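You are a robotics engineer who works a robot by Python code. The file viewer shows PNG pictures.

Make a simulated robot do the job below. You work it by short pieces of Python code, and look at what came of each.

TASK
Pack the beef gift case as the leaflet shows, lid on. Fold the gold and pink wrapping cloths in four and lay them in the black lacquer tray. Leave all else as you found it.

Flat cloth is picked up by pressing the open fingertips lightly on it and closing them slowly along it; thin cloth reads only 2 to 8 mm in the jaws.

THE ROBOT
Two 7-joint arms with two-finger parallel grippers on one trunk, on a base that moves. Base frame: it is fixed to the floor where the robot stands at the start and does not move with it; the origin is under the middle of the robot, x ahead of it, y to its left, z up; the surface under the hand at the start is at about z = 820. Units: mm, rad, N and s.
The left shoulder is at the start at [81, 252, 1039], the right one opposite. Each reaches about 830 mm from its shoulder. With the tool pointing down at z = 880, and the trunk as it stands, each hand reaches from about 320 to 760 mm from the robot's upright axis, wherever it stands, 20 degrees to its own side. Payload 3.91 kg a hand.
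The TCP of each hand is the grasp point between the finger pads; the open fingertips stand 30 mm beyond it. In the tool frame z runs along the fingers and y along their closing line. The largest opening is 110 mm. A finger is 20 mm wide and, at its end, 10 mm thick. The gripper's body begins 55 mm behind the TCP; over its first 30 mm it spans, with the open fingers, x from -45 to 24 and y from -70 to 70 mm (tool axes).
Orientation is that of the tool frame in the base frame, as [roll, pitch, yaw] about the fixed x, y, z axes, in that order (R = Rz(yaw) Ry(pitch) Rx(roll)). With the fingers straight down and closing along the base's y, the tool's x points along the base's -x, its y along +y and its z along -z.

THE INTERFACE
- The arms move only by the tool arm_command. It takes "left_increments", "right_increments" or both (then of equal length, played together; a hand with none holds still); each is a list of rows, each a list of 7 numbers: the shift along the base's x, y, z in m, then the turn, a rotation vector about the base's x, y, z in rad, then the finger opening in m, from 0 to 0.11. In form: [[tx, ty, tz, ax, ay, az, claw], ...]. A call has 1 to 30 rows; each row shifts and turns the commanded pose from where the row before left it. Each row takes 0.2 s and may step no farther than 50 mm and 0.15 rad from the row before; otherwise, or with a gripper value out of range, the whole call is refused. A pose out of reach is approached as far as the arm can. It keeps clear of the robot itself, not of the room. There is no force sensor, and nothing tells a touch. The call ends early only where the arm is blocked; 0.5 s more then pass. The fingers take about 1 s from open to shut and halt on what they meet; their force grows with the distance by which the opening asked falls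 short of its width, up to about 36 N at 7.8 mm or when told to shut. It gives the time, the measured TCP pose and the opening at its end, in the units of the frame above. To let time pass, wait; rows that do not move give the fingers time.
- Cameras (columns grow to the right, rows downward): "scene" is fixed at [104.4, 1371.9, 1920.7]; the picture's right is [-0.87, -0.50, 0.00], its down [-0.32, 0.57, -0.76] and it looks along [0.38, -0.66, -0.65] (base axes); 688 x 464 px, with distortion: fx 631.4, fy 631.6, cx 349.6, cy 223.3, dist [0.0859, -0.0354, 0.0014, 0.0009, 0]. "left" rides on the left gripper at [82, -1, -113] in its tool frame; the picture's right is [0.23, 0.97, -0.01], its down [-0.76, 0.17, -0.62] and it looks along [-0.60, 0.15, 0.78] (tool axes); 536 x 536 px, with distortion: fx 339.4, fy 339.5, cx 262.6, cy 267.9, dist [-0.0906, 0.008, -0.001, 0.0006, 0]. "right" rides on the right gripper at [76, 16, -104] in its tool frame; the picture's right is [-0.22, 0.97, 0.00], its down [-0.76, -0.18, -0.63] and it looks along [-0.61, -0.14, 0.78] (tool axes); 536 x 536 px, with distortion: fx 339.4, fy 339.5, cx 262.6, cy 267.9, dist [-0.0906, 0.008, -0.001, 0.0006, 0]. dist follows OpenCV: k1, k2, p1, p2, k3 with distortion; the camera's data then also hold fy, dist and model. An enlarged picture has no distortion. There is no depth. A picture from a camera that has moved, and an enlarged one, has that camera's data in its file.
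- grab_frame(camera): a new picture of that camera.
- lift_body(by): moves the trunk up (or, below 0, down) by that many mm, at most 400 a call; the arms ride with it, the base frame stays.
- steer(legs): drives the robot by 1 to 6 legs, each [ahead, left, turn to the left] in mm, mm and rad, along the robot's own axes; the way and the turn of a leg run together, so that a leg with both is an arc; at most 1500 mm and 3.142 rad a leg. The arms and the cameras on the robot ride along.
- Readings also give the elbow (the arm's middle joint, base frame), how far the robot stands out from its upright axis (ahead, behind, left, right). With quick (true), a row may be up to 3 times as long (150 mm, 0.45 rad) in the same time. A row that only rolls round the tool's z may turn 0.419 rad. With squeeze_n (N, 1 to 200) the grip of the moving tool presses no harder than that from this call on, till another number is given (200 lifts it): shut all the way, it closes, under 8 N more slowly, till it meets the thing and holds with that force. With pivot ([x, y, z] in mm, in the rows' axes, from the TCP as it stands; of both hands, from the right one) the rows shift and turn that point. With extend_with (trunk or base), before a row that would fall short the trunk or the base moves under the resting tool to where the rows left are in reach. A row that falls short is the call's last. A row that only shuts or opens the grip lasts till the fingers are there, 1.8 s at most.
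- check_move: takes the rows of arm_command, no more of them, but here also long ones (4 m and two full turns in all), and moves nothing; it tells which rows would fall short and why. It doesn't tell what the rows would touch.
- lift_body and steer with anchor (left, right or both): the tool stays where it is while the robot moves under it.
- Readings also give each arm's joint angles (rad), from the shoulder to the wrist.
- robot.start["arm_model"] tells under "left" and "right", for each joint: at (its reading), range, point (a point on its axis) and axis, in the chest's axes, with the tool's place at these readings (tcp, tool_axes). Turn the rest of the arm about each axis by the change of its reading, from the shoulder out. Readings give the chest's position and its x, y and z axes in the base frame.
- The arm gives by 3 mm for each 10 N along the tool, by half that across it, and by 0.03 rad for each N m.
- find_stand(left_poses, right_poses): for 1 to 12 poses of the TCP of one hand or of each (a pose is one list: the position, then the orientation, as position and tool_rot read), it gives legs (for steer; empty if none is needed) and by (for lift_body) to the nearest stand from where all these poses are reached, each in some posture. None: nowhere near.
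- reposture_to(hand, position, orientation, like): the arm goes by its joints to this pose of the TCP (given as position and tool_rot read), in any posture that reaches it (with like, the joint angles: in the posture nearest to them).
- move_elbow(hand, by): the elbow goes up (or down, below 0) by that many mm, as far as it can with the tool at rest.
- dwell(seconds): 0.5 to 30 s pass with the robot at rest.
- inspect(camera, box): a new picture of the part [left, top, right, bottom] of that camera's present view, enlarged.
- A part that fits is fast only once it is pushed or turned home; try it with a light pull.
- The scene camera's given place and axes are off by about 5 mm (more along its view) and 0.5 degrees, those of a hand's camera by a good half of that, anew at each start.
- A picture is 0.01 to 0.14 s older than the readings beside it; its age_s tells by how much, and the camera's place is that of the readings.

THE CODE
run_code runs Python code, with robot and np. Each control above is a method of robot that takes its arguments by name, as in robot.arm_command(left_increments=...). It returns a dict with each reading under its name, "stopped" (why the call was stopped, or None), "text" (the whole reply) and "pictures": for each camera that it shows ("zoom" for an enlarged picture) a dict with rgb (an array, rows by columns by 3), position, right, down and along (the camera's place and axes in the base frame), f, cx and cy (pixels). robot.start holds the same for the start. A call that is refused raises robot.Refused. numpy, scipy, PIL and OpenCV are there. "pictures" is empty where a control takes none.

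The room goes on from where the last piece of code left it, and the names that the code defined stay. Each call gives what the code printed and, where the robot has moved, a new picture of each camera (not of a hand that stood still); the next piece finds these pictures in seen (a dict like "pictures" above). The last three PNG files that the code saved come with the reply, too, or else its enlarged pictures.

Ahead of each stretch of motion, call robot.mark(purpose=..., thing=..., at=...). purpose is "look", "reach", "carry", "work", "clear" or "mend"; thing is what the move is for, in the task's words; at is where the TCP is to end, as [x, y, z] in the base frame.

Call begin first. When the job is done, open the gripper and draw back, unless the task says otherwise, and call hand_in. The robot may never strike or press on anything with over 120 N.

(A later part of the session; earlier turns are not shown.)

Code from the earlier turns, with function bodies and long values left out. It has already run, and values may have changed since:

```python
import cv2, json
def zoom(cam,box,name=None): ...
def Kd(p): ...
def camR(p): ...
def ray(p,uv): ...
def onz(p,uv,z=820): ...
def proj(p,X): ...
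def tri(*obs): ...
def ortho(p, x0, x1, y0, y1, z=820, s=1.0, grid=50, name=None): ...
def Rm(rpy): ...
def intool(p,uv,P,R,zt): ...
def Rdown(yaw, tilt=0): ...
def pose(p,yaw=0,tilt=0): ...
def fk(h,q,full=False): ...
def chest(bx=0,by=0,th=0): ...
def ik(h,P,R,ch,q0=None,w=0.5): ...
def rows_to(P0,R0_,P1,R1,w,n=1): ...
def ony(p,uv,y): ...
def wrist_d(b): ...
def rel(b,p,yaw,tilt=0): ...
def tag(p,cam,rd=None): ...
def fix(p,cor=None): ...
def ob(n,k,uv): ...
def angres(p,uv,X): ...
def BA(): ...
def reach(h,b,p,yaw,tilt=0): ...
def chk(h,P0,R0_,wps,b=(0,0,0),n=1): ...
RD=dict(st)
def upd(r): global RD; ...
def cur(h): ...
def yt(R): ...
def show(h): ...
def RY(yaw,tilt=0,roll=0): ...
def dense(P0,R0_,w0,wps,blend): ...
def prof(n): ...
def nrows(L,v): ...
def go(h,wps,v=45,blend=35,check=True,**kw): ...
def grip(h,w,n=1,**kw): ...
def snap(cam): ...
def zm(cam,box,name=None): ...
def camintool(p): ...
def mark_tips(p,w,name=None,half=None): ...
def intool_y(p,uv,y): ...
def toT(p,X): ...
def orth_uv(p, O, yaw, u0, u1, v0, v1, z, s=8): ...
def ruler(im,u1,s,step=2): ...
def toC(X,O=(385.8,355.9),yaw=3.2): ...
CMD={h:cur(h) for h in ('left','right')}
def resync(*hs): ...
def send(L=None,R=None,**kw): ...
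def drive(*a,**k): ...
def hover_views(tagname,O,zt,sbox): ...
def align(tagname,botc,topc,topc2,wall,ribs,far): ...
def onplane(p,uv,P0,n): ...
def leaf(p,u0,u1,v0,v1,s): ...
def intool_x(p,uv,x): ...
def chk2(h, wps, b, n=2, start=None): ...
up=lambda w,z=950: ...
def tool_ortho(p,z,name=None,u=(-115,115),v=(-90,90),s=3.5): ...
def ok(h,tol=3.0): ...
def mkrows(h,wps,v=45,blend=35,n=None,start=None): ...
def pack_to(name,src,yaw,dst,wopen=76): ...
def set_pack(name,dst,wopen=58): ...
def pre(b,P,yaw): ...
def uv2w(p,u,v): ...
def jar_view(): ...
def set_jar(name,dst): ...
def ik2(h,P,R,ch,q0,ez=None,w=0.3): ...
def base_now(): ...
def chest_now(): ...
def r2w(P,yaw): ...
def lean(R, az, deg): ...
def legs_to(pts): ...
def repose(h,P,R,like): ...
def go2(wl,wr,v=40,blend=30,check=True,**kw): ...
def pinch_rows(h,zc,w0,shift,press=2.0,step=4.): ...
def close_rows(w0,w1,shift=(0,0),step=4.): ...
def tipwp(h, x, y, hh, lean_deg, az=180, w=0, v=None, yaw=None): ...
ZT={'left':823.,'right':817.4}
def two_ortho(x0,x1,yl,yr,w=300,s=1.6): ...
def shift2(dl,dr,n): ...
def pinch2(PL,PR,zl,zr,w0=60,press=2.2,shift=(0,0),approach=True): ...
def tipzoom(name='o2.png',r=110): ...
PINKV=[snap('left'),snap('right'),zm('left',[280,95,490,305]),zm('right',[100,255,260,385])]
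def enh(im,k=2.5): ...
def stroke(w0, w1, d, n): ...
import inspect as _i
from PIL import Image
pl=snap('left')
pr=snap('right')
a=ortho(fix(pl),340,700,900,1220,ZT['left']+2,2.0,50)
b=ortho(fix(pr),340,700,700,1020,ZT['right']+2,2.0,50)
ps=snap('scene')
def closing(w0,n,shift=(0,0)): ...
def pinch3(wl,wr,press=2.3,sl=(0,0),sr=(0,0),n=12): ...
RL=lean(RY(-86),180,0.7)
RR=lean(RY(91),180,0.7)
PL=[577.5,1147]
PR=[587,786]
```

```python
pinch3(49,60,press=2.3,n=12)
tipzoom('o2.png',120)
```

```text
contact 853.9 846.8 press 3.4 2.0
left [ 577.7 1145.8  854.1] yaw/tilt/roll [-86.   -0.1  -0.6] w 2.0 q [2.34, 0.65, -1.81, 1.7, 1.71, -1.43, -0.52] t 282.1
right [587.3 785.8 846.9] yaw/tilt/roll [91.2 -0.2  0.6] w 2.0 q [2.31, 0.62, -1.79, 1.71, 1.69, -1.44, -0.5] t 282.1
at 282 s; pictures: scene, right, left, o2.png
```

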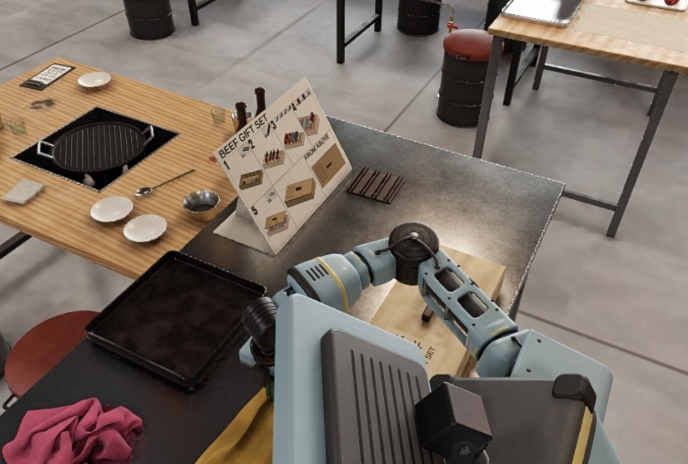

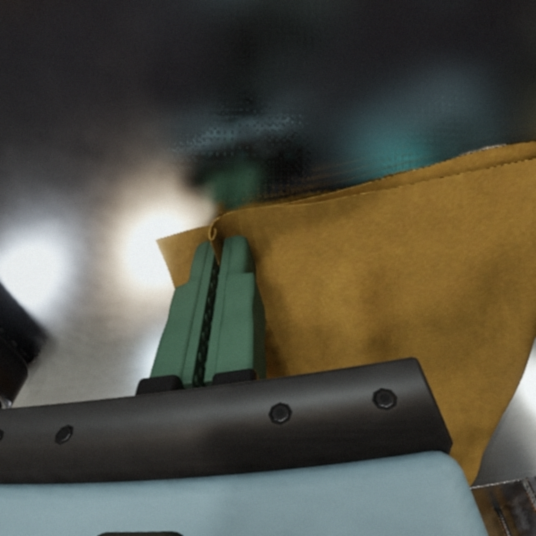

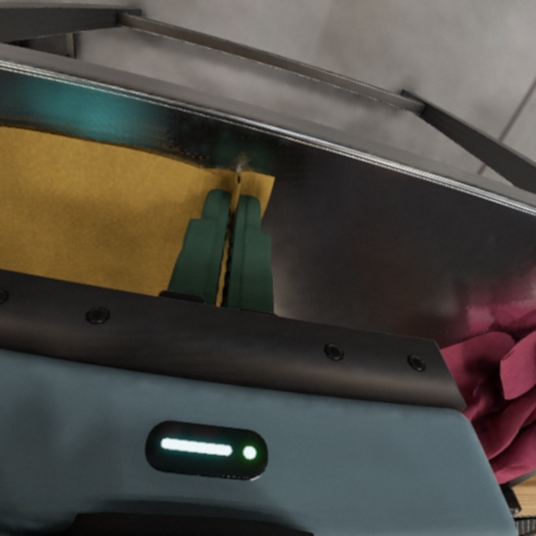

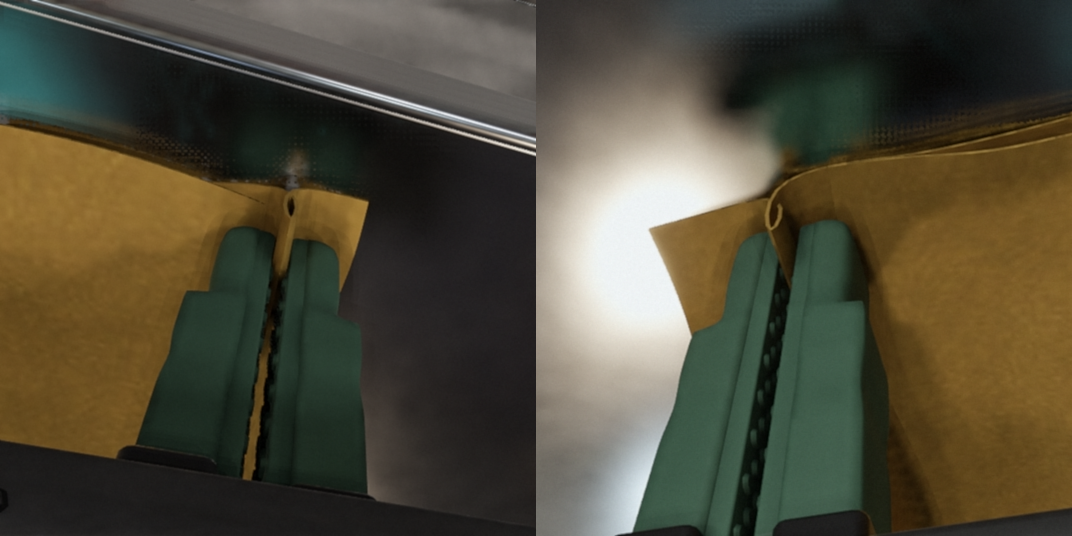

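```python
YAW={'left':-89,'right':91}
yl,yr=1132,773
wl=[tipwp('left',578,1145,25,0,v=15),tipwp('left',570,1140,150,-12,v=35),tipwp('left',600,yl,290,-28,v=35),tipwp('left',622,yl,375,-36,v=22)]
wr=[tipwp('right',586,786,25,0,v=15),tipwp('right',574,781,150,-12,v=35),tipwp('right',600,yr,290,-28,v=35),tipwp('right',622,yr,375,-36,v=22)]
robot.mark(purpose='mend',thing='gold cloth',at=wl[-1][0].tolist())
go2(wl,wr,v=35,blend=40)
```

```text
left [ 604.7 1131.8 1222.8] yaw/tilt/roll [-89.2   0.6  36. ] w 2.0 q [2.8, 0.56, -1.44, 1.49, 1.58, -1.7, -0.65] t 285.5
right [ 604.   772.1 1216.4] yaw/tilt/roll [ 90.8  -0.5 -35.9] w 2.0 q [2.79, 0.6, -1.42, 1.57, 1.57, -1.75, -0.59] t 285.5
at 286 s; pictures: scene, right, left
```

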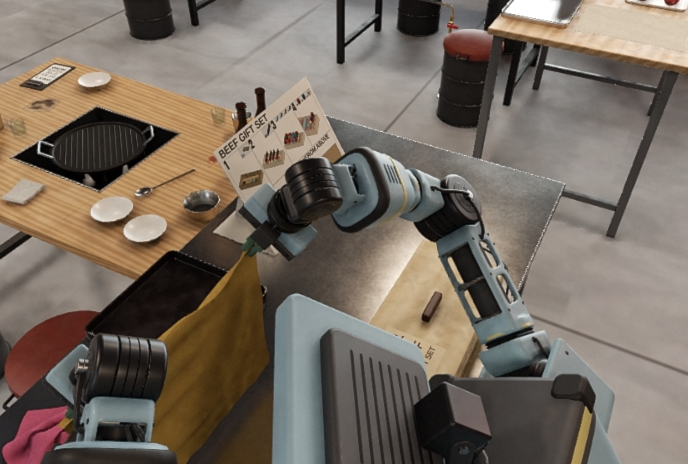

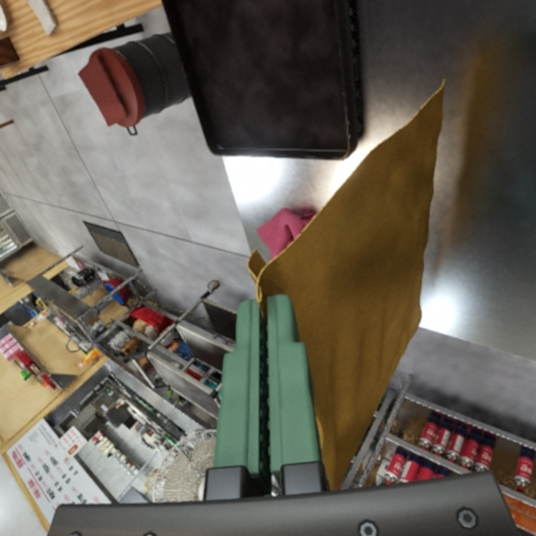

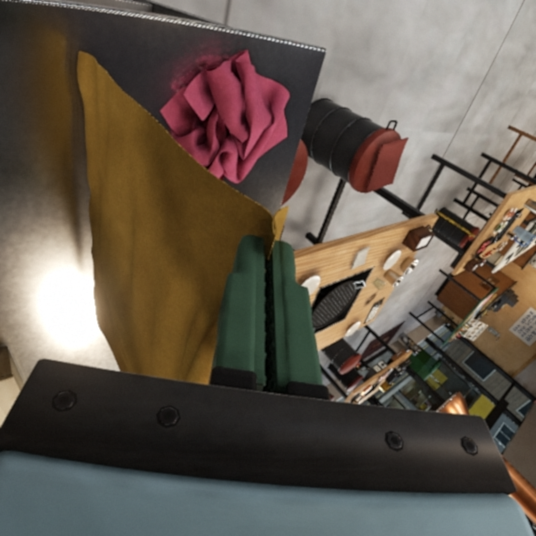

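```python
pl=snap('left');pr=snap('right');ps=snap('scene');PINKV.append(pl)
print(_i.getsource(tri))
Image.fromarray(np.hstack([cv2.resize(pl['rgb'],None,fx=1.5,fy=1.5,interpolation=cv2.INTER_CUBIC),cv2.resize(pr['rgb'],None,fx=1.5,fy=1.5,interpolation=cv2.INTER_CUBIC)])).save('o.png')
z=zm('left',[150,40,300,190],'pk.png');PINKV.append(z)
z2=zm('scene',[130,220,374,464],'s.png')
print('right corner',tri([fix(pr),fix(ps)],[(444,80),(268,364)]))
```

```text
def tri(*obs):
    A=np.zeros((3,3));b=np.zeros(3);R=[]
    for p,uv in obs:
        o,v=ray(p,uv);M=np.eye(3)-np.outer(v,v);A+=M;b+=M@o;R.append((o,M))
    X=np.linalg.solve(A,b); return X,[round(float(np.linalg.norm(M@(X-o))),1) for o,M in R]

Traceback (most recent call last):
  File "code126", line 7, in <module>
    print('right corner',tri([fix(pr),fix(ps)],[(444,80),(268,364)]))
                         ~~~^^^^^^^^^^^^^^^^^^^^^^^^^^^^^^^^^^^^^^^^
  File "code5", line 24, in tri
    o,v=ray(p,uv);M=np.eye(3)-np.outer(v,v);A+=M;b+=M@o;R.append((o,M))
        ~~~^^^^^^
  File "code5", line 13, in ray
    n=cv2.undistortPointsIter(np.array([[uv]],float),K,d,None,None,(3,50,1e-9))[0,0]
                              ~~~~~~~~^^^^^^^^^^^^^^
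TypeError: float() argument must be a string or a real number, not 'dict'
at 288 s; pictures: o.png
```

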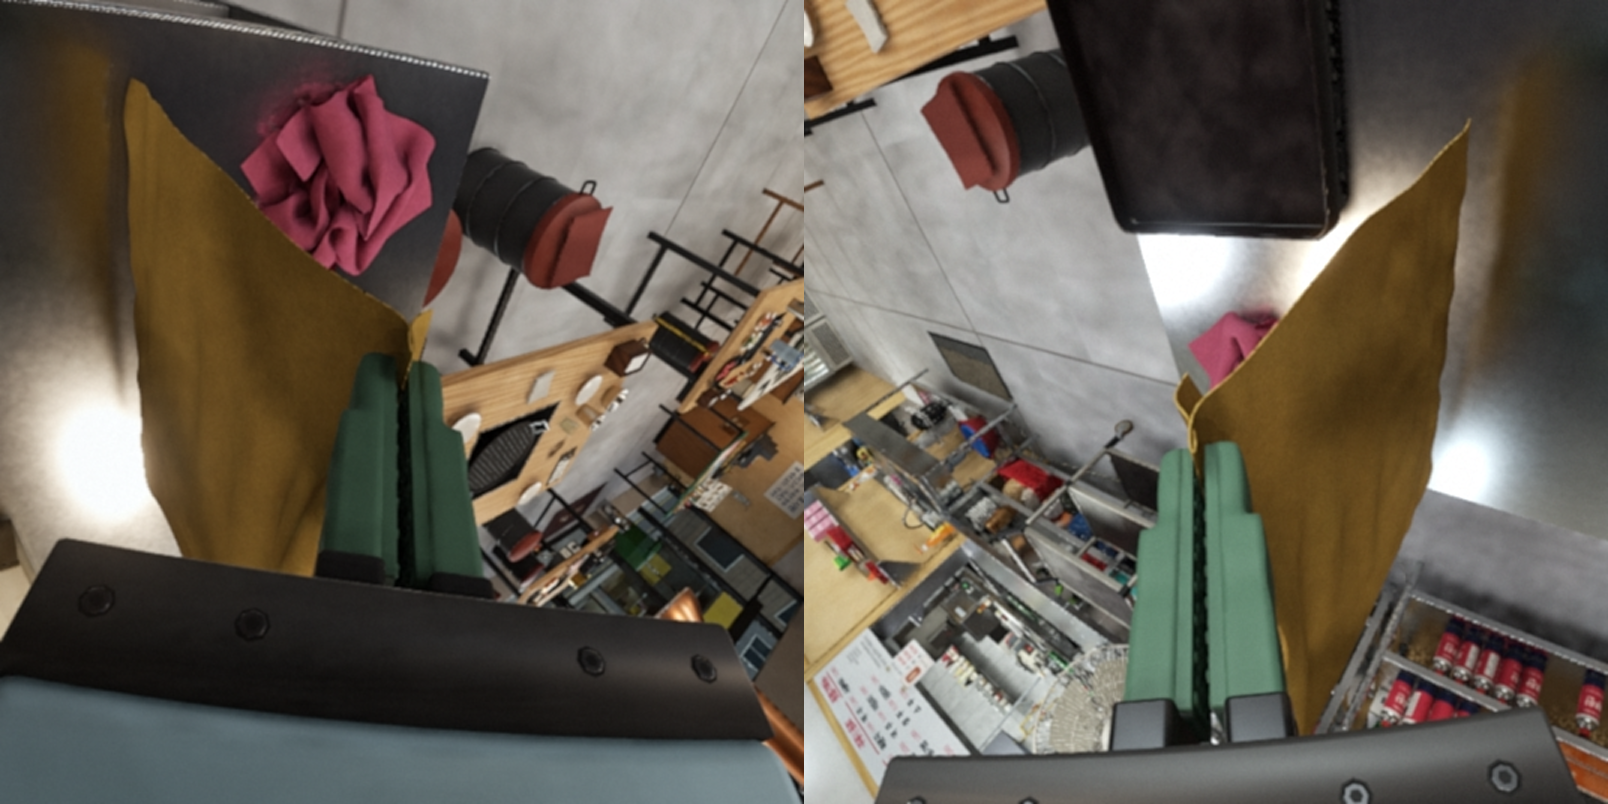

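```python
print('right corner',tri((fix(pr),(444,80)),(fix(ps),(268,364))))
print('left corner',tri((fix(pl),(80,51)),(fix(pr),(421,322))))
Image.fromarray(z['rgb']).save('pk.png');Image.fromarray(z2['rgb']).save('s.png')
```

```text
right corner (array([625.4, 749.4, 844.4]), [1.1, 1.1])
left corner (array([ 623.5, 1142.9,  832.2]), [1.1, 1.1])
at 288 s; pictures: pk.png, s.png
```

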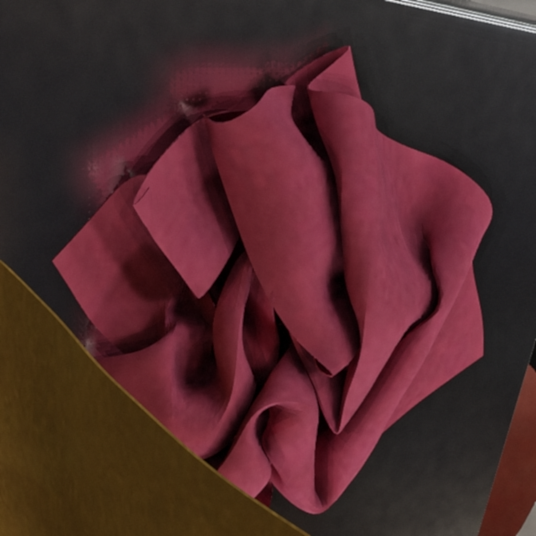

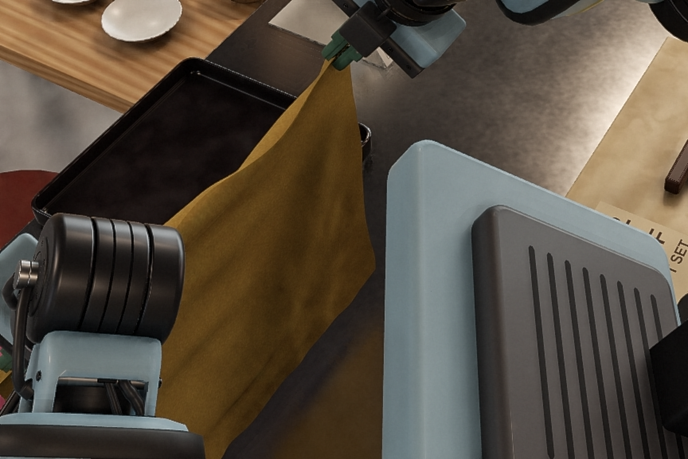

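```python
path=[(606,362,-35,12),(580,338,-32,18),(490,246,-14,28),(400,156,6,24)]
wl=[tipwp('left',x,yl,h+5,a,v=v) for x,h,a,v in path];wr=[tipwp('right',x,yr,h-6,a,v=v) for x,h,a,v in path]
robot.mark(purpose='work',thing='gold cloth',at=wl[-1][0].tolist())
go2(wl,wr,v=28,blend=20)
pl=snap('left');pr=snap('right')
a=ortho(fix(pl),340,700,900,1220,ZT['left']+1,2.0,50);b=ortho(fix(pr),340,700,700,1020,ZT['right']+1,2.0,50)
Image.fromarray(np.hstack([a,b])).save('o.png')
```

```text
left [ 403.1 1130.7 1013.7] yaw/tilt/roll [-89.   -0.2  -5.9] w 2.0 q [2.58, 0.81, -1.5, 2.16, 2.13, -1.74, -0.17] t 291.2
right [403.4 772.3 996.7] yaw/tilt/roll [90.8  0.1  5.8] w 2.0 q [2.52, 0.83, -1.45, 2.24, 2.1, -1.72, -0.08] t 291.2
at 292 s; pictures: scene, right, left, o.png
```

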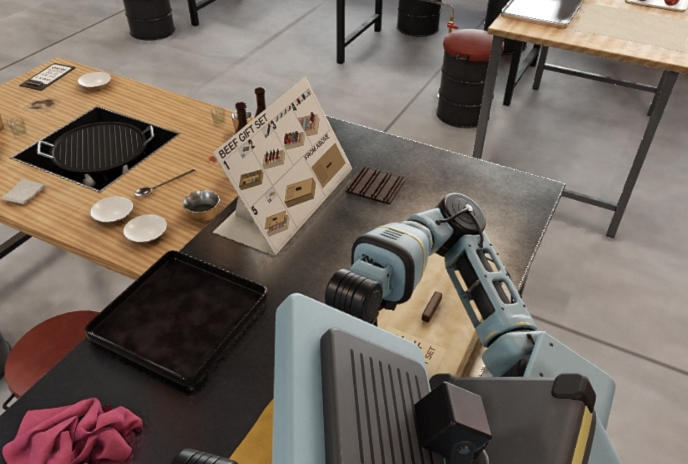

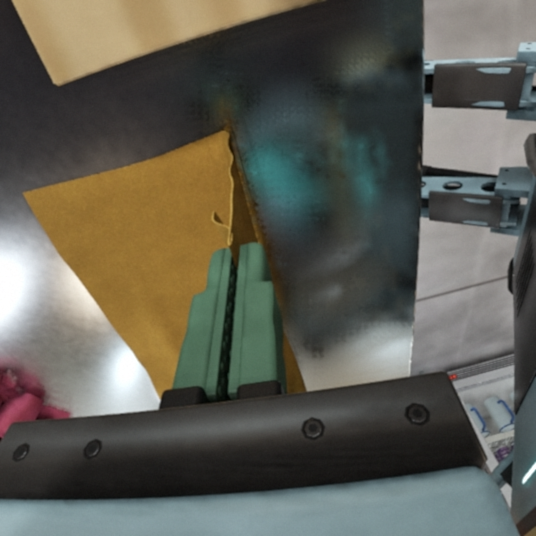

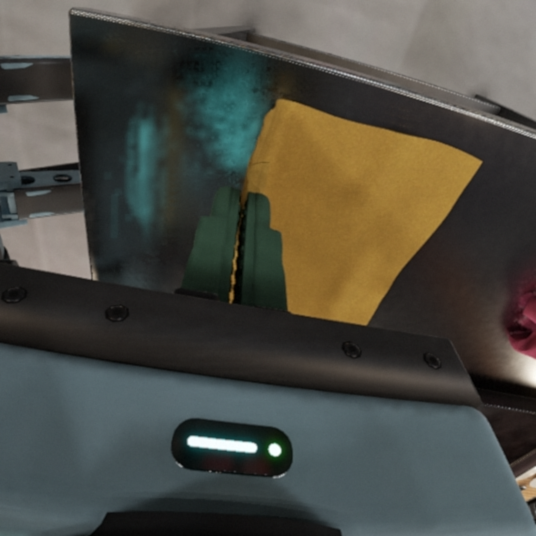

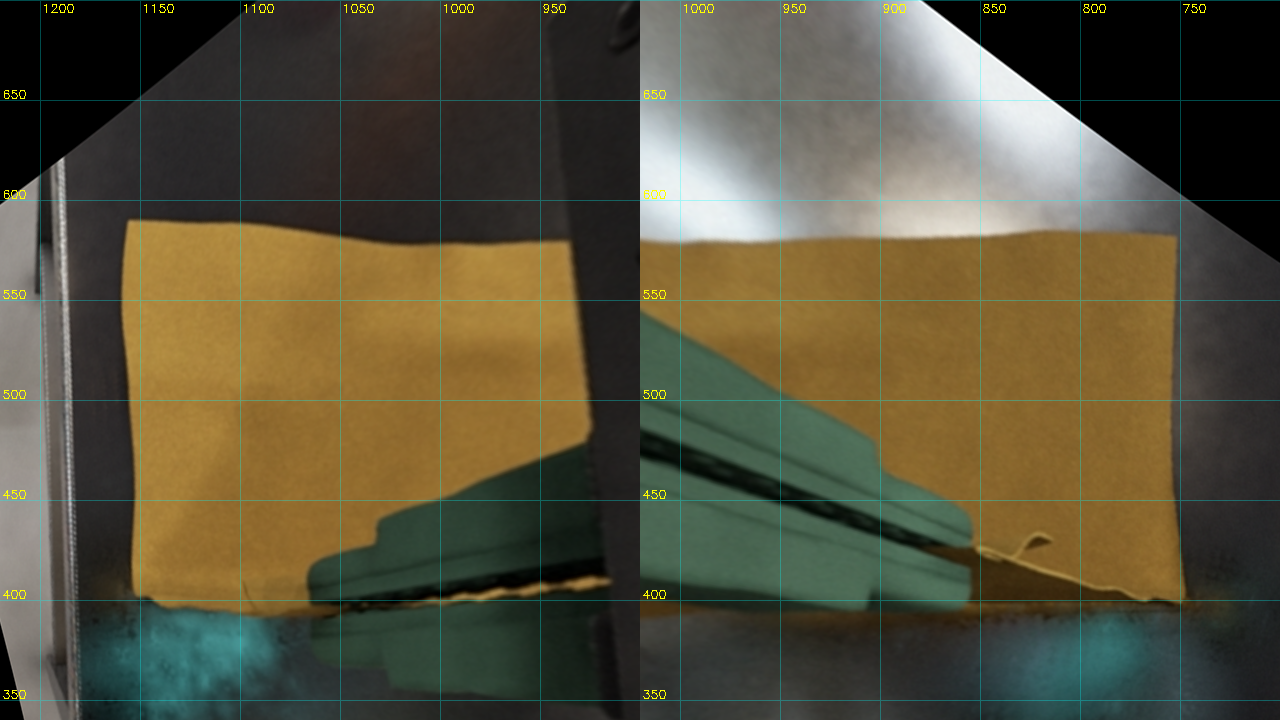

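```python
pL=[(380,140,10,12),(388,126,8,12),(450,70,-6,22),(500,36,-14,14)]
pR=[(380,129,10,12),(388,115,8,12),(440,66,-6,22),(481,35,-14,14)]
yl,yr=1133,773
wl=[tipwp('left',x,yl,h,a,v=v) for x,h,a,v in pL];wr=[tipwp('right',x,yr,h,a,v=v) for x,h,a,v in pR]
robot.mark(purpose='work',thing='gold cloth',at=wl[-1][0].tolist())
go2(wl,wr,v=22,blend=6)
def ortho2(x0=340,x1=700,yl=(900,1220),yr=(700,1020),dz=1,s=2.0,name='o.png'):
    pl=snap('left');pr=snap('right')
    a=ortho(fix(pl),x0,x1,*yl,ZT['left']+dz,s,50);b=ortho(fix(pr),x0,x1,*yr,ZT['right']+dz,s,50)
    Image.fromarray(np.hstack([a,b])).save(name);return pl,pr
pl,pr=ortho2()
```

```text
left [ 493.1 1131.9  888.7] yaw/tilt/roll [-88.9   0.1  13.8] w 2.0 q [2.34, 0.82, -1.67, 2.21, 1.46, -1.48, -0.19] t 294.7
right [474.  771.7 881. ] yaw/tilt/roll [ 91.   -0.1 -13.8] w 2.0 q [2.33, 0.86, -1.67, 2.33, 1.44, -1.5, -0.06] t 294.7
at 295 s; pictures: scene, right, left, o.png
```

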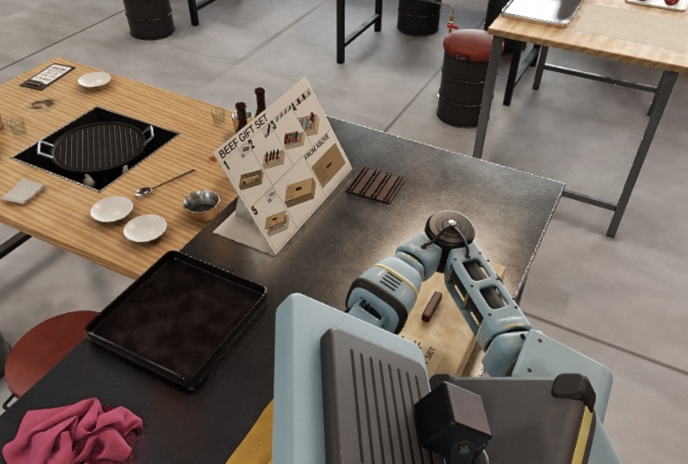

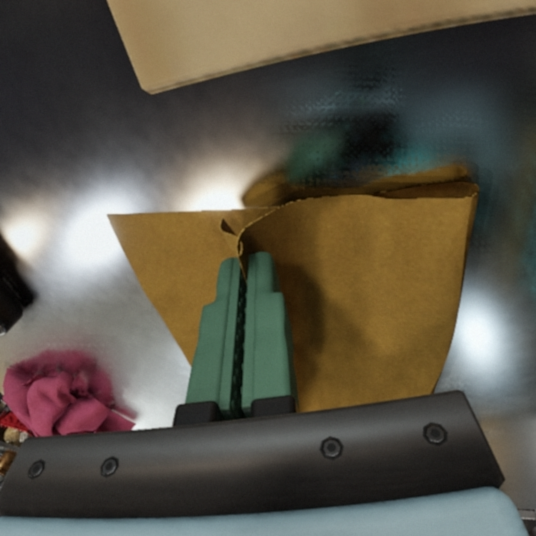

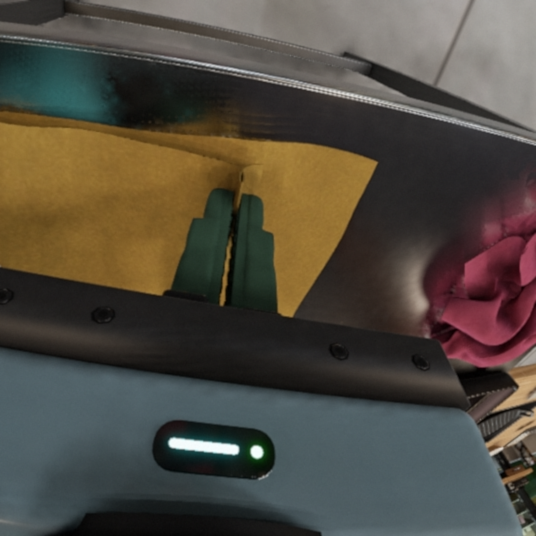

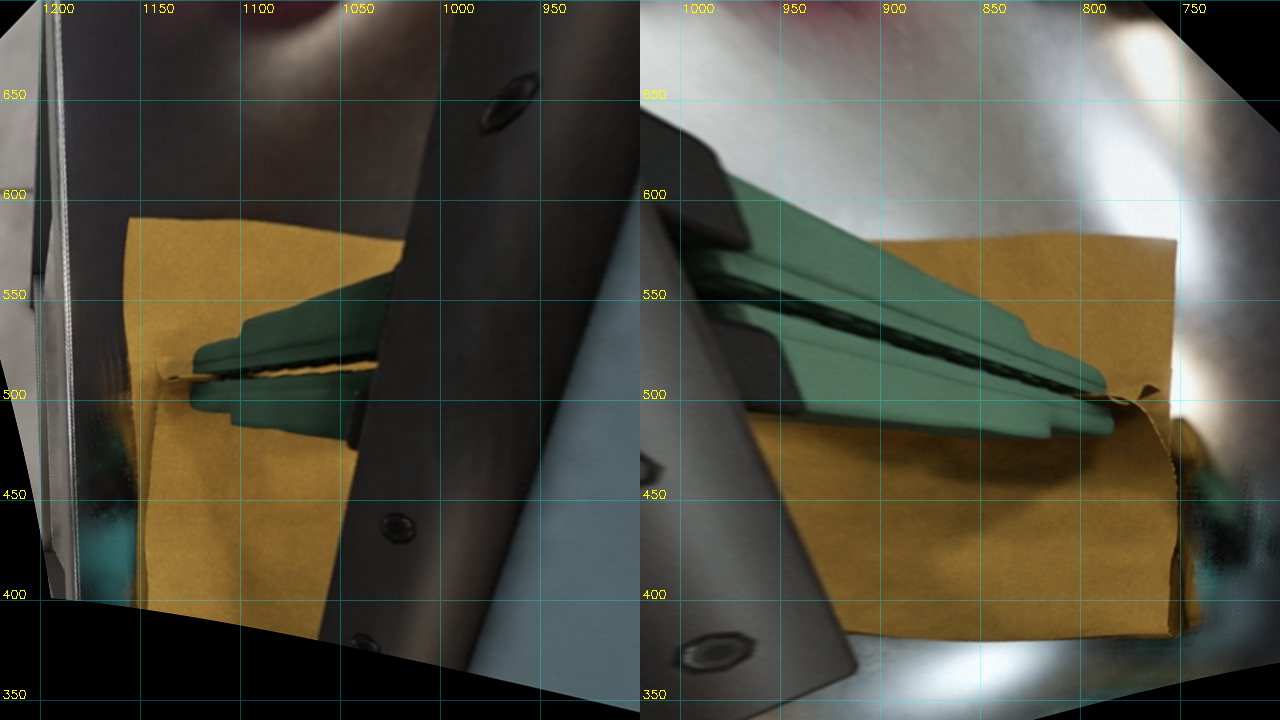

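```python
wl=[tipwp('left',522,yl,14,-5,v=10),tipwp('left',533,yl+1,4,0,v=6),tipwp('left',533,yl+1,-1.2,0,v=3)]
wr=[tipwp('right',501,yr,14,-5,v=10),tipwp('right',511,yr,4,0,v=6),tipwp('right',511,yr,-1.6,0,v=3)]
go2(wl,wr,v=10,blend=0)
el=cur('left')[0][2]-CMD['left'][0][2];er=cur('right')[0][2]-CMD['right'][0][2];print(el,er)
tipzoom('o2.png',130)
```

```text
left [ 533.2 1132.5  854.3] yaw/tilt/roll [-89.   -0.1   0.1] w 2.0 q [2.26, 0.71, -1.7, 1.89, 1.63, -1.49, -0.42] t 297.6
right [511.1 772.7 848.4] yaw/tilt/roll [91.   0.3 -0.3] w 2.0 q [2.24, 0.78, -1.68, 2.04, 1.6, -1.5, -0.3] t 297.6
2.5 2.6000000000000227
at 298 s; pictures: scene, right, left, o2.png
```

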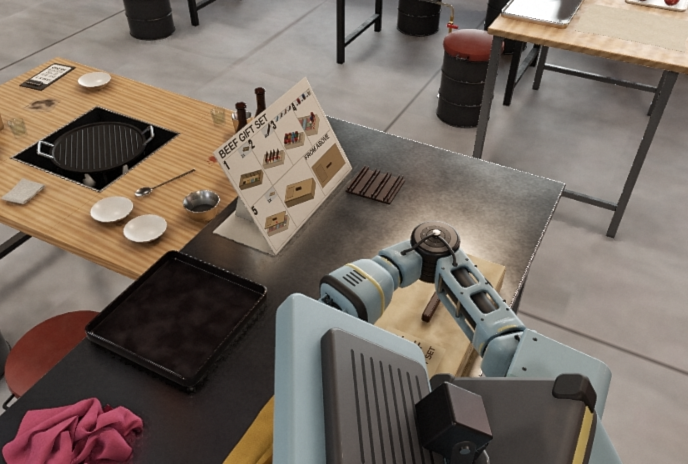

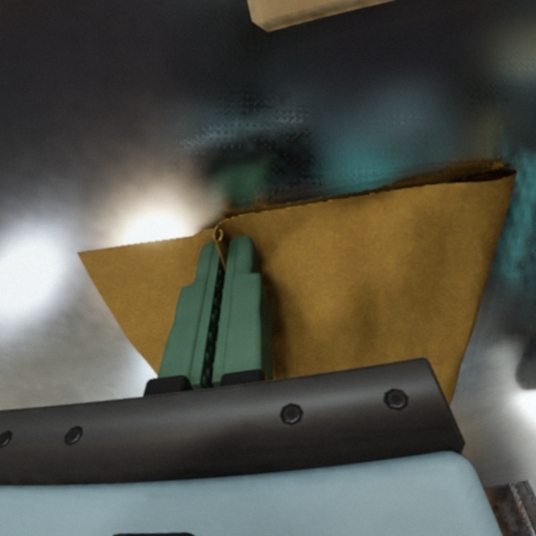

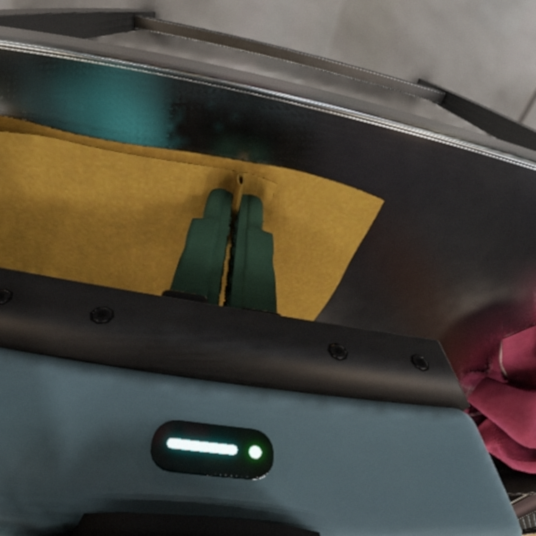

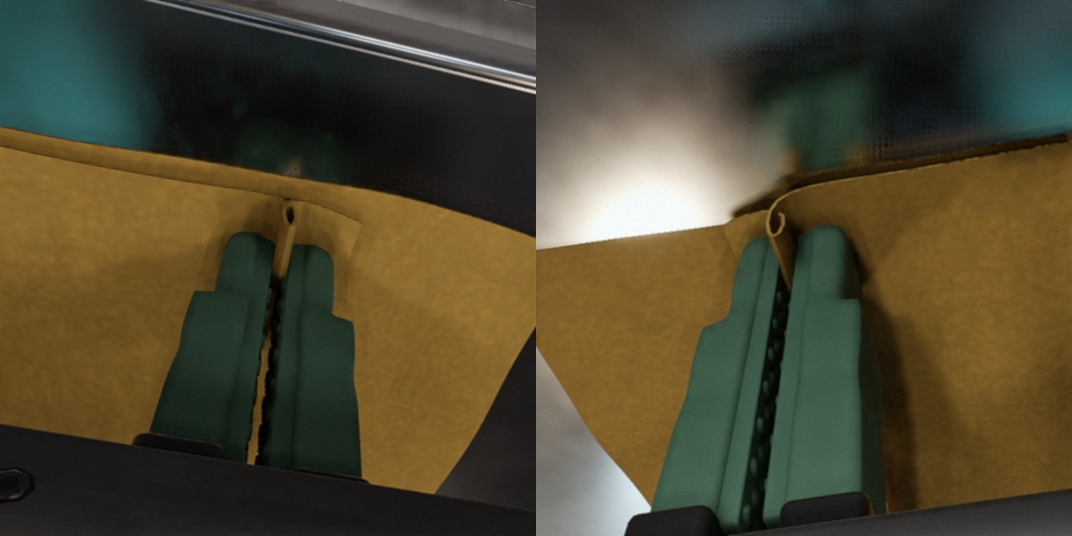

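```python
z=zm('right',[150,180,280,310]);z3=zm('scene',[200,370,294,464])
Image.fromarray(np.hstack([z['rgb'],enh(z['rgb'],3)])).save('o.png');Image.fromarray(enh(z3['rgb'],2.0)).save('s.png')
```

```text
at 298 s; pictures: o.png, s.png
```

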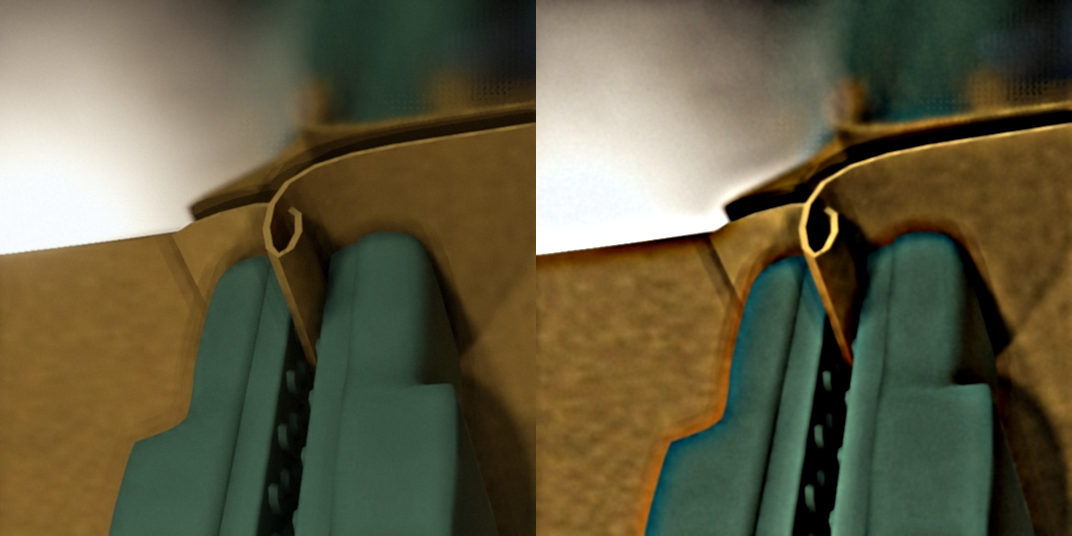

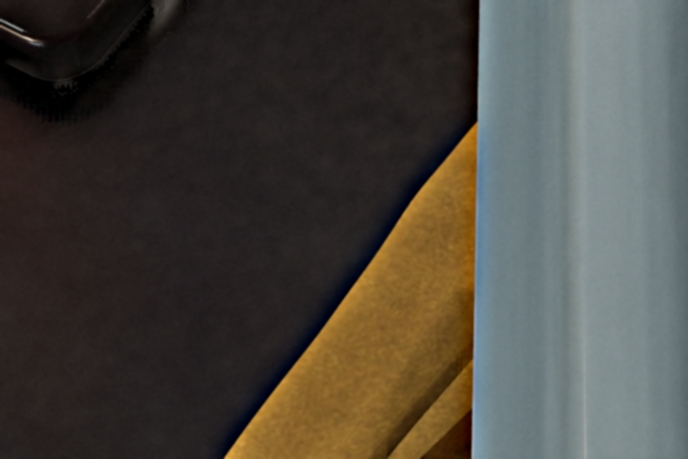

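```python
L=[[0,0,0.0007,0,0,0,0.0]]+stroke(0,47,(22.5,0),10);R=[[0,0,0.0008,0,0,0,0.0]]+stroke(0,60,(29,0),10)
send(L=L,R=R);show('left');show('right')
tipzoom('o2.png',150)
```

```text
left [ 555.1 1132.9  854.2] yaw/tilt/roll [-89.   -0.1  -0.2] w 46.5 q [2.26, 0.68, -1.69, 1.8, 1.64, -1.5, -0.48] t 300.2
right [539.7 772.9 847.3] yaw/tilt/roll [91.1 -0.   0.6] w 60.5 q [2.24, 0.74, -1.69, 1.92, 1.62, -1.5, -0.38] t 300.2
at 300 s; pictures: scene, right, left, o2.png
```

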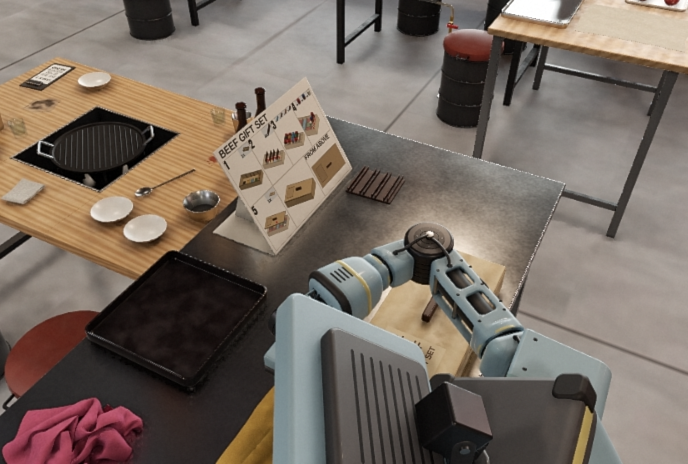

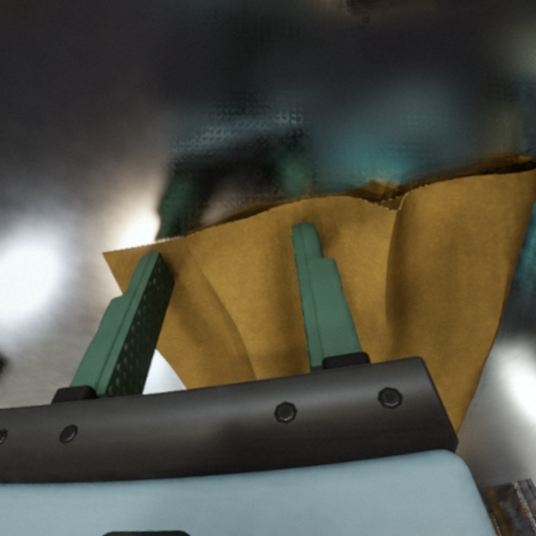

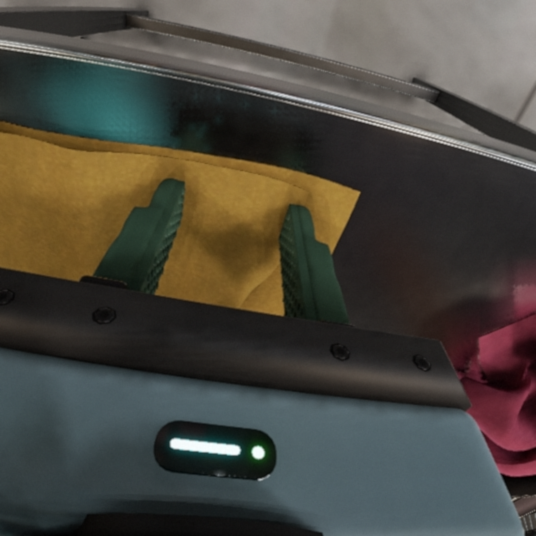

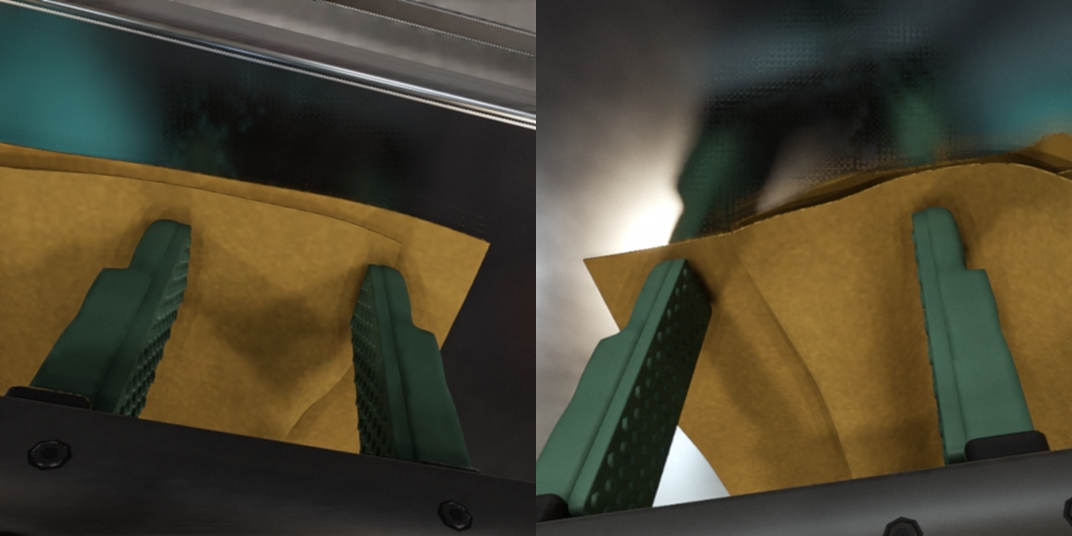

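```python
pl,pr=ortho2(360,660,(1000,1200),(720,920),dz=2,s=3.0)
im=np.array(Image.open('o.png'));Image.fromarray(enh(im,2.5)).save('o.png')
z3=zm('scene',[190,370,284,464]);Image.fromarray(enh(z3['rgb'],2.0)).save('s.png')
```

```text
at 300 s; pictures: o.png, s.png
```

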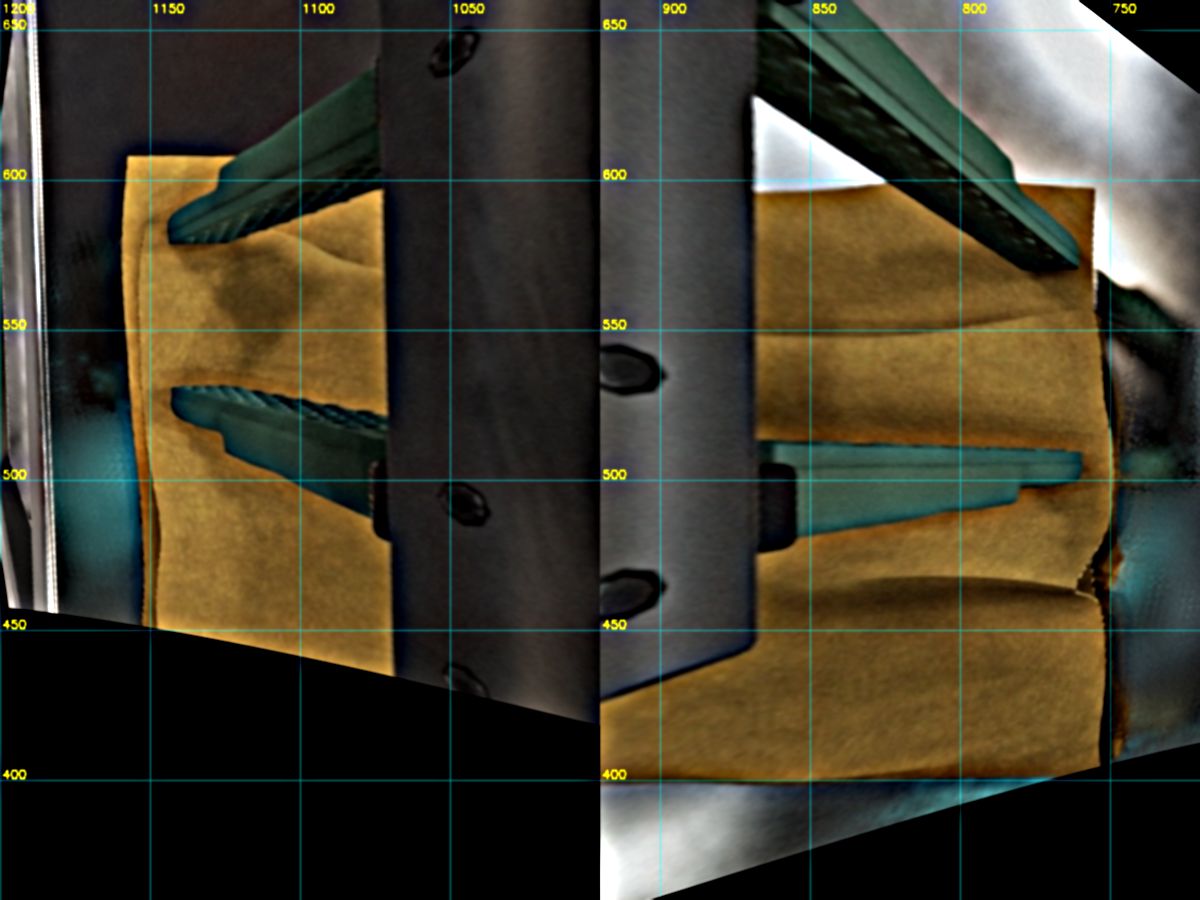

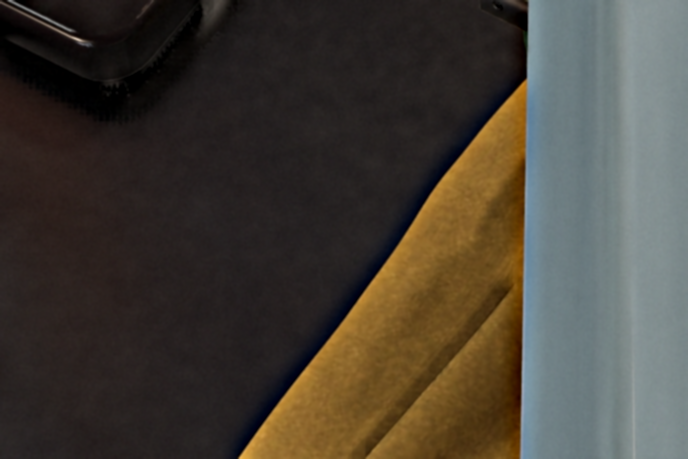

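```python
robot.mark(purpose='clear',thing='gold cloth',at=[545,1125,950])
go2([([555,1133,875],None,47,12),([535,1120,965],RY(-89),47,30)],[([540,773,868],None,60,12),([500,785,958],RY(91),40,30)],blend=10)
pl,pr=ortho2(360,660,(900,1200),(720,1020),dz=2,s=2.3)
im=np.array(Image.open('o.png'));Image.fromarray(enh(im,2.5)).save('o.png')
z3=zm('scene',[190,370,284,464]);Image.fromarray(enh(z3['rgb'],2.0)).save('s.png')
```

```text
left [ 534.7 1118.8  965.6] yaw/tilt/roll [-89.   -0.2  -0.1] w 46.5 q [2.45, 0.65, -1.6, 1.81, 1.83, -1.67, -0.43] t 302.3
right [499.5 784.3 957.3] yaw/tilt/roll [91.   0.1 -0.2] w 40.0 q [2.44, 0.74, -1.56, 2.02, 1.84, -1.66, -0.27] t 302.3
at 302 s; pictures: scene, right, left, o.png, s.png
```

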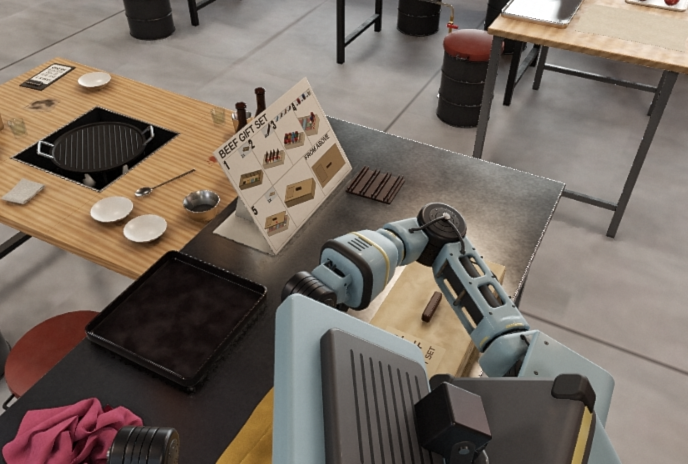

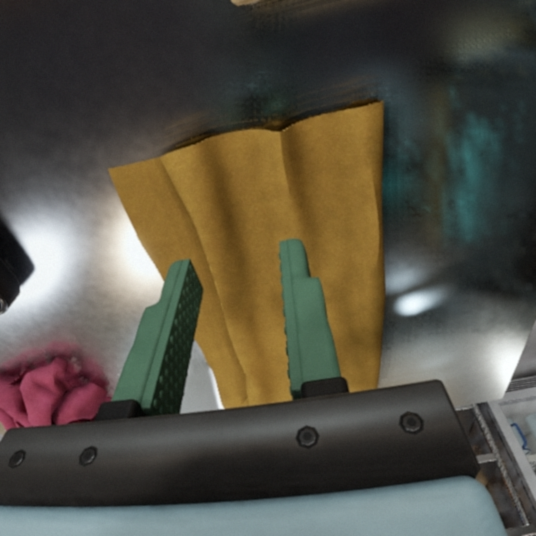

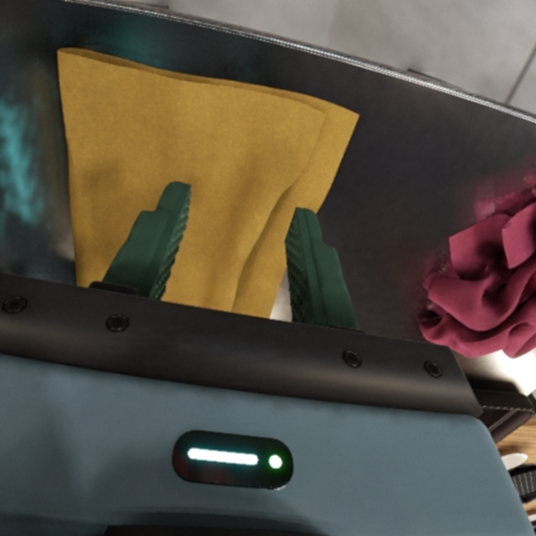

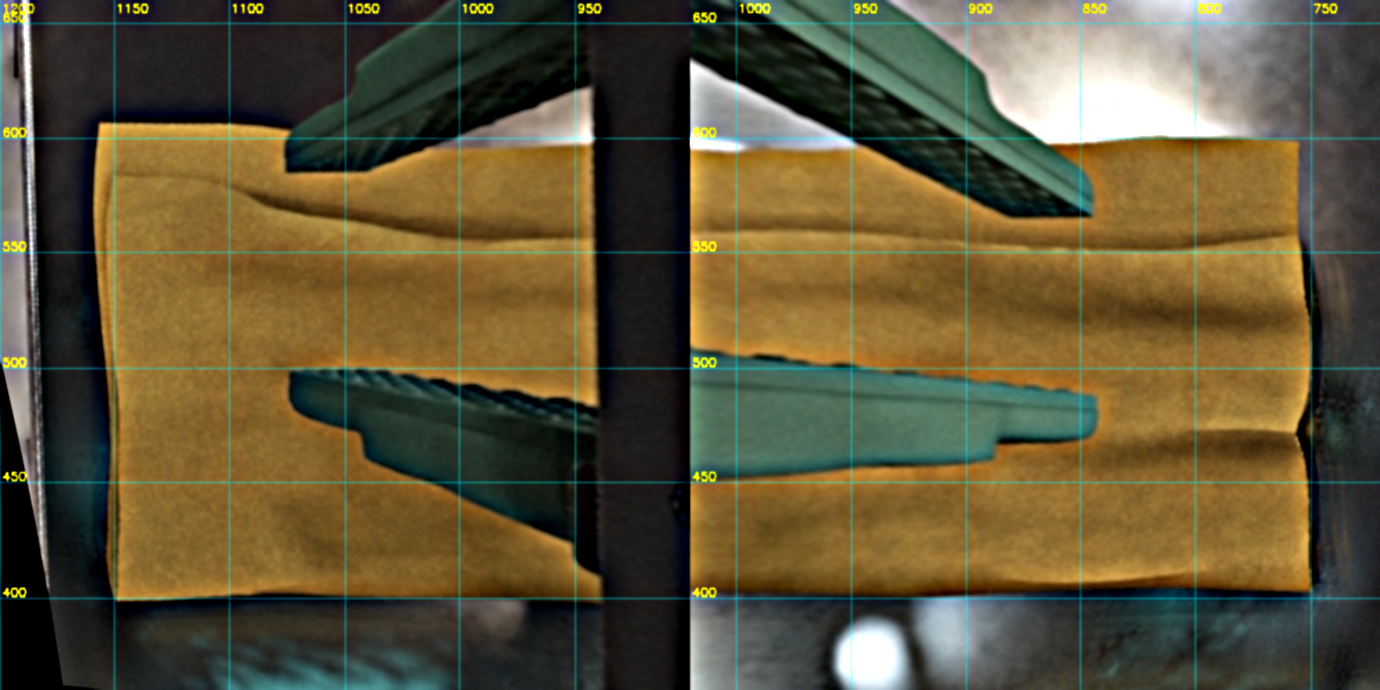

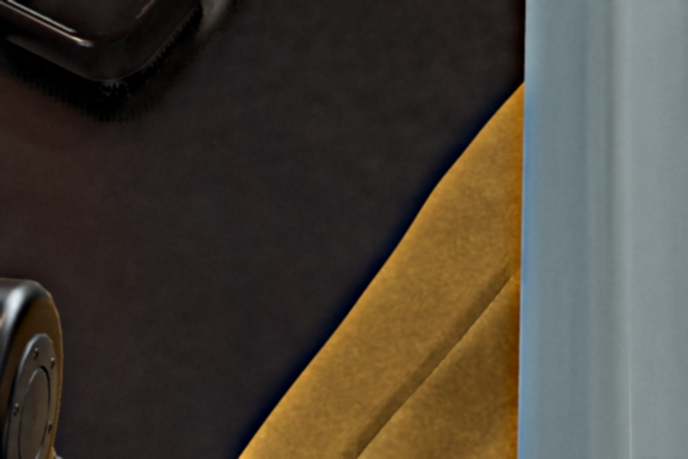

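```python
print({k:v for k,v in RD.items() if k not in('pictures','text')})
def rel2(pl_,pr_,n=3):
    # test a path given in the robot's own axes: lists of (ahead,left,h,lean)
    out={}
    for h,pp in (('left',pl_),('right',pr_)):
        P0,R0=cur(h);rows=[]
        for a,l,hh,ln in pp:
            b=base_now();P,yw=r2w([a,l,0],-90 if h=='left' else 90)
            w=tipwp(h,P[0],P[1],hh,ln,az=180+b[2],yaw=yw);rows+=rows_to(P0,R0,w[0],w[1],50,n);P0,R0=w[0],w[1]
        out[h+'_increments']=rows
    return robot.check_move(**out)['text']
pp=[(430,0,0),(450,150,-10),(520,430,-38),(560,345,-35),(770,140,-30),(620,0,0)]
print(rel2([(a,72,h,l) for a,h,l in pp],[(a,-72,h,l) for a,h,l in pp]))
```

```text
{'stopped': None, 't': 302.3, 'left_position': [534.7, 1118.8, 965.6], 'left_tool_rot': [-3.14, -0.004, 1.588], 'left_width': 46.5, 'left_joint angles': [2.449, 0.654, -1.597, 1.812, 1.833, -1.667, -0.426], 'left_elbow': [378.2, 1382.0, 1120.0], 'right_position': [499.5, 784.3, 957.3], 'right_tool_rot': [-3.138, 0.002, -1.554], 'right_width': 40.0, 'right_joint angles': [2.435, 0.745, -1.564, 2.016, 1.838, -1.656, -0.267], 'right_elbow': [396.1, 495.0, 1112.1], 'trunk travel left (down, up)': [-301.0, 214.0], 'robot x, y, heading': [44.3, 937.3, 0.036], 'stands out': [560.0, 320.0, 490.0, 520.0], 'chest position': [107.2, 940.2, 1050.5], 'chest axes': [[0.8325, 0.0317, -0.5532], [-0.0381, 0.9993, 0.0], [0.5528, 0.021, 0.8331]], 'arm_model': {'left': {'at': [0.13439, 2.30994, 0.78784, 2.20871, 2.22023, -1.34041, 1.01072], 'range': [[-1.15192, 2.96706], [-0.40143, 2.56563], [-2.56563, 2.56563], [0.03491, 2.51327], [-2.86234, 2.86234], [-2.00713, 2.00713], [-3.00197, 3.00197]], 'point': [[20.0, 182.0, 0.0], [20.0, 252.0, 0.0], [11.0, 325.8, 66.7], [8.8, 483.6, 240.6], [72.8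, 411.9, 277.0], [189.6, 239.9, 297.0], [219.7, 239.8, 251.0]], 'axis': [[0.0, -1.0, 0.0], [0.991, 0.0, 0.1341], [0.0903, -0.739, -0.6676], [0.7723, 0.4752, -0.4216], [-0.5589, 0.8237, -0.0955], [-0.7075, -0.5338, -0.4632], [-0.5487, 0.0018, 0.836]], 'slides': [False, False, False, False, False, False, False], 'tcp': [293.8, 239.5, 138.1], 'tool_axes': [[-0.836, -0.003, -0.5487], [-0.0015, 1.0, -0.0031], [0.5487, -0.0018, -0.836]]}, 'right': {'at': [2.25339, 0.57823, -1.0917, 2.0162, -1.23883, 2.0005, -1.6064], 'range': [[-1.15192, 2.96706], [-0.40143, 2.56563], [-2.56563, 2.56563], [0.03491, 2.51327], [-2.86234, 2.86234], [-2.00713, 2.00713], [-3.00197, 3.00197]], 'point': [[20.0, -182.0, 0.0], [20.0, -252.0, 0.0], [84.9, -306.6, 52.7], [238.8, -411.6, 195.7], [237.6, -327.7, 255.1], [195.2, -138.4, 332.6], [225.4, -138.1, 286.7]], 'axis': [[0.0, -1.0, 0.0], [0.6308, 0.0, -0.7759], [0.6498, -0.5465, 0.5283], [-0.7553, -0.386, 0.5297], [-0.2027, 0.9061, 0.3712], [-0.8354, 0.0378, -0.5484], [0.549, 0.0056, -0.8358]], 'slides': [False, False, False, False, False, False, False], 'tcp': [299.5, -137.3, 173.8], 'tool_axes': [[-0.8358, 0.0022, -0.549], [-0.0012, 1.0, 0.0059], [0.549, 0.0056, -0.8358]]}}, "left joints allow a turn about the tool's z of": [2.618, -3.665], 'taken': '', 'stopped in row 7 (left hand)': 'the arm was blocked; the commanded pose is now the measured one', "right joints allow a turn about the tool's z of": [3.316, -2.793], 'stopped in leg 1': "the robot was blocked (the scanner: something stands in the base's way); the commanded pose is now the measured one"}
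right hand would fall short: row 8, 9, 10 (row 8: the arm would meet the robot's body; short by 86.0 mm and 0.157 rad; another posture of the arm reaches the last pose; with extend_with the robot looks for a place from which the rows are in reach)
at 302 s; pictures: scene
```

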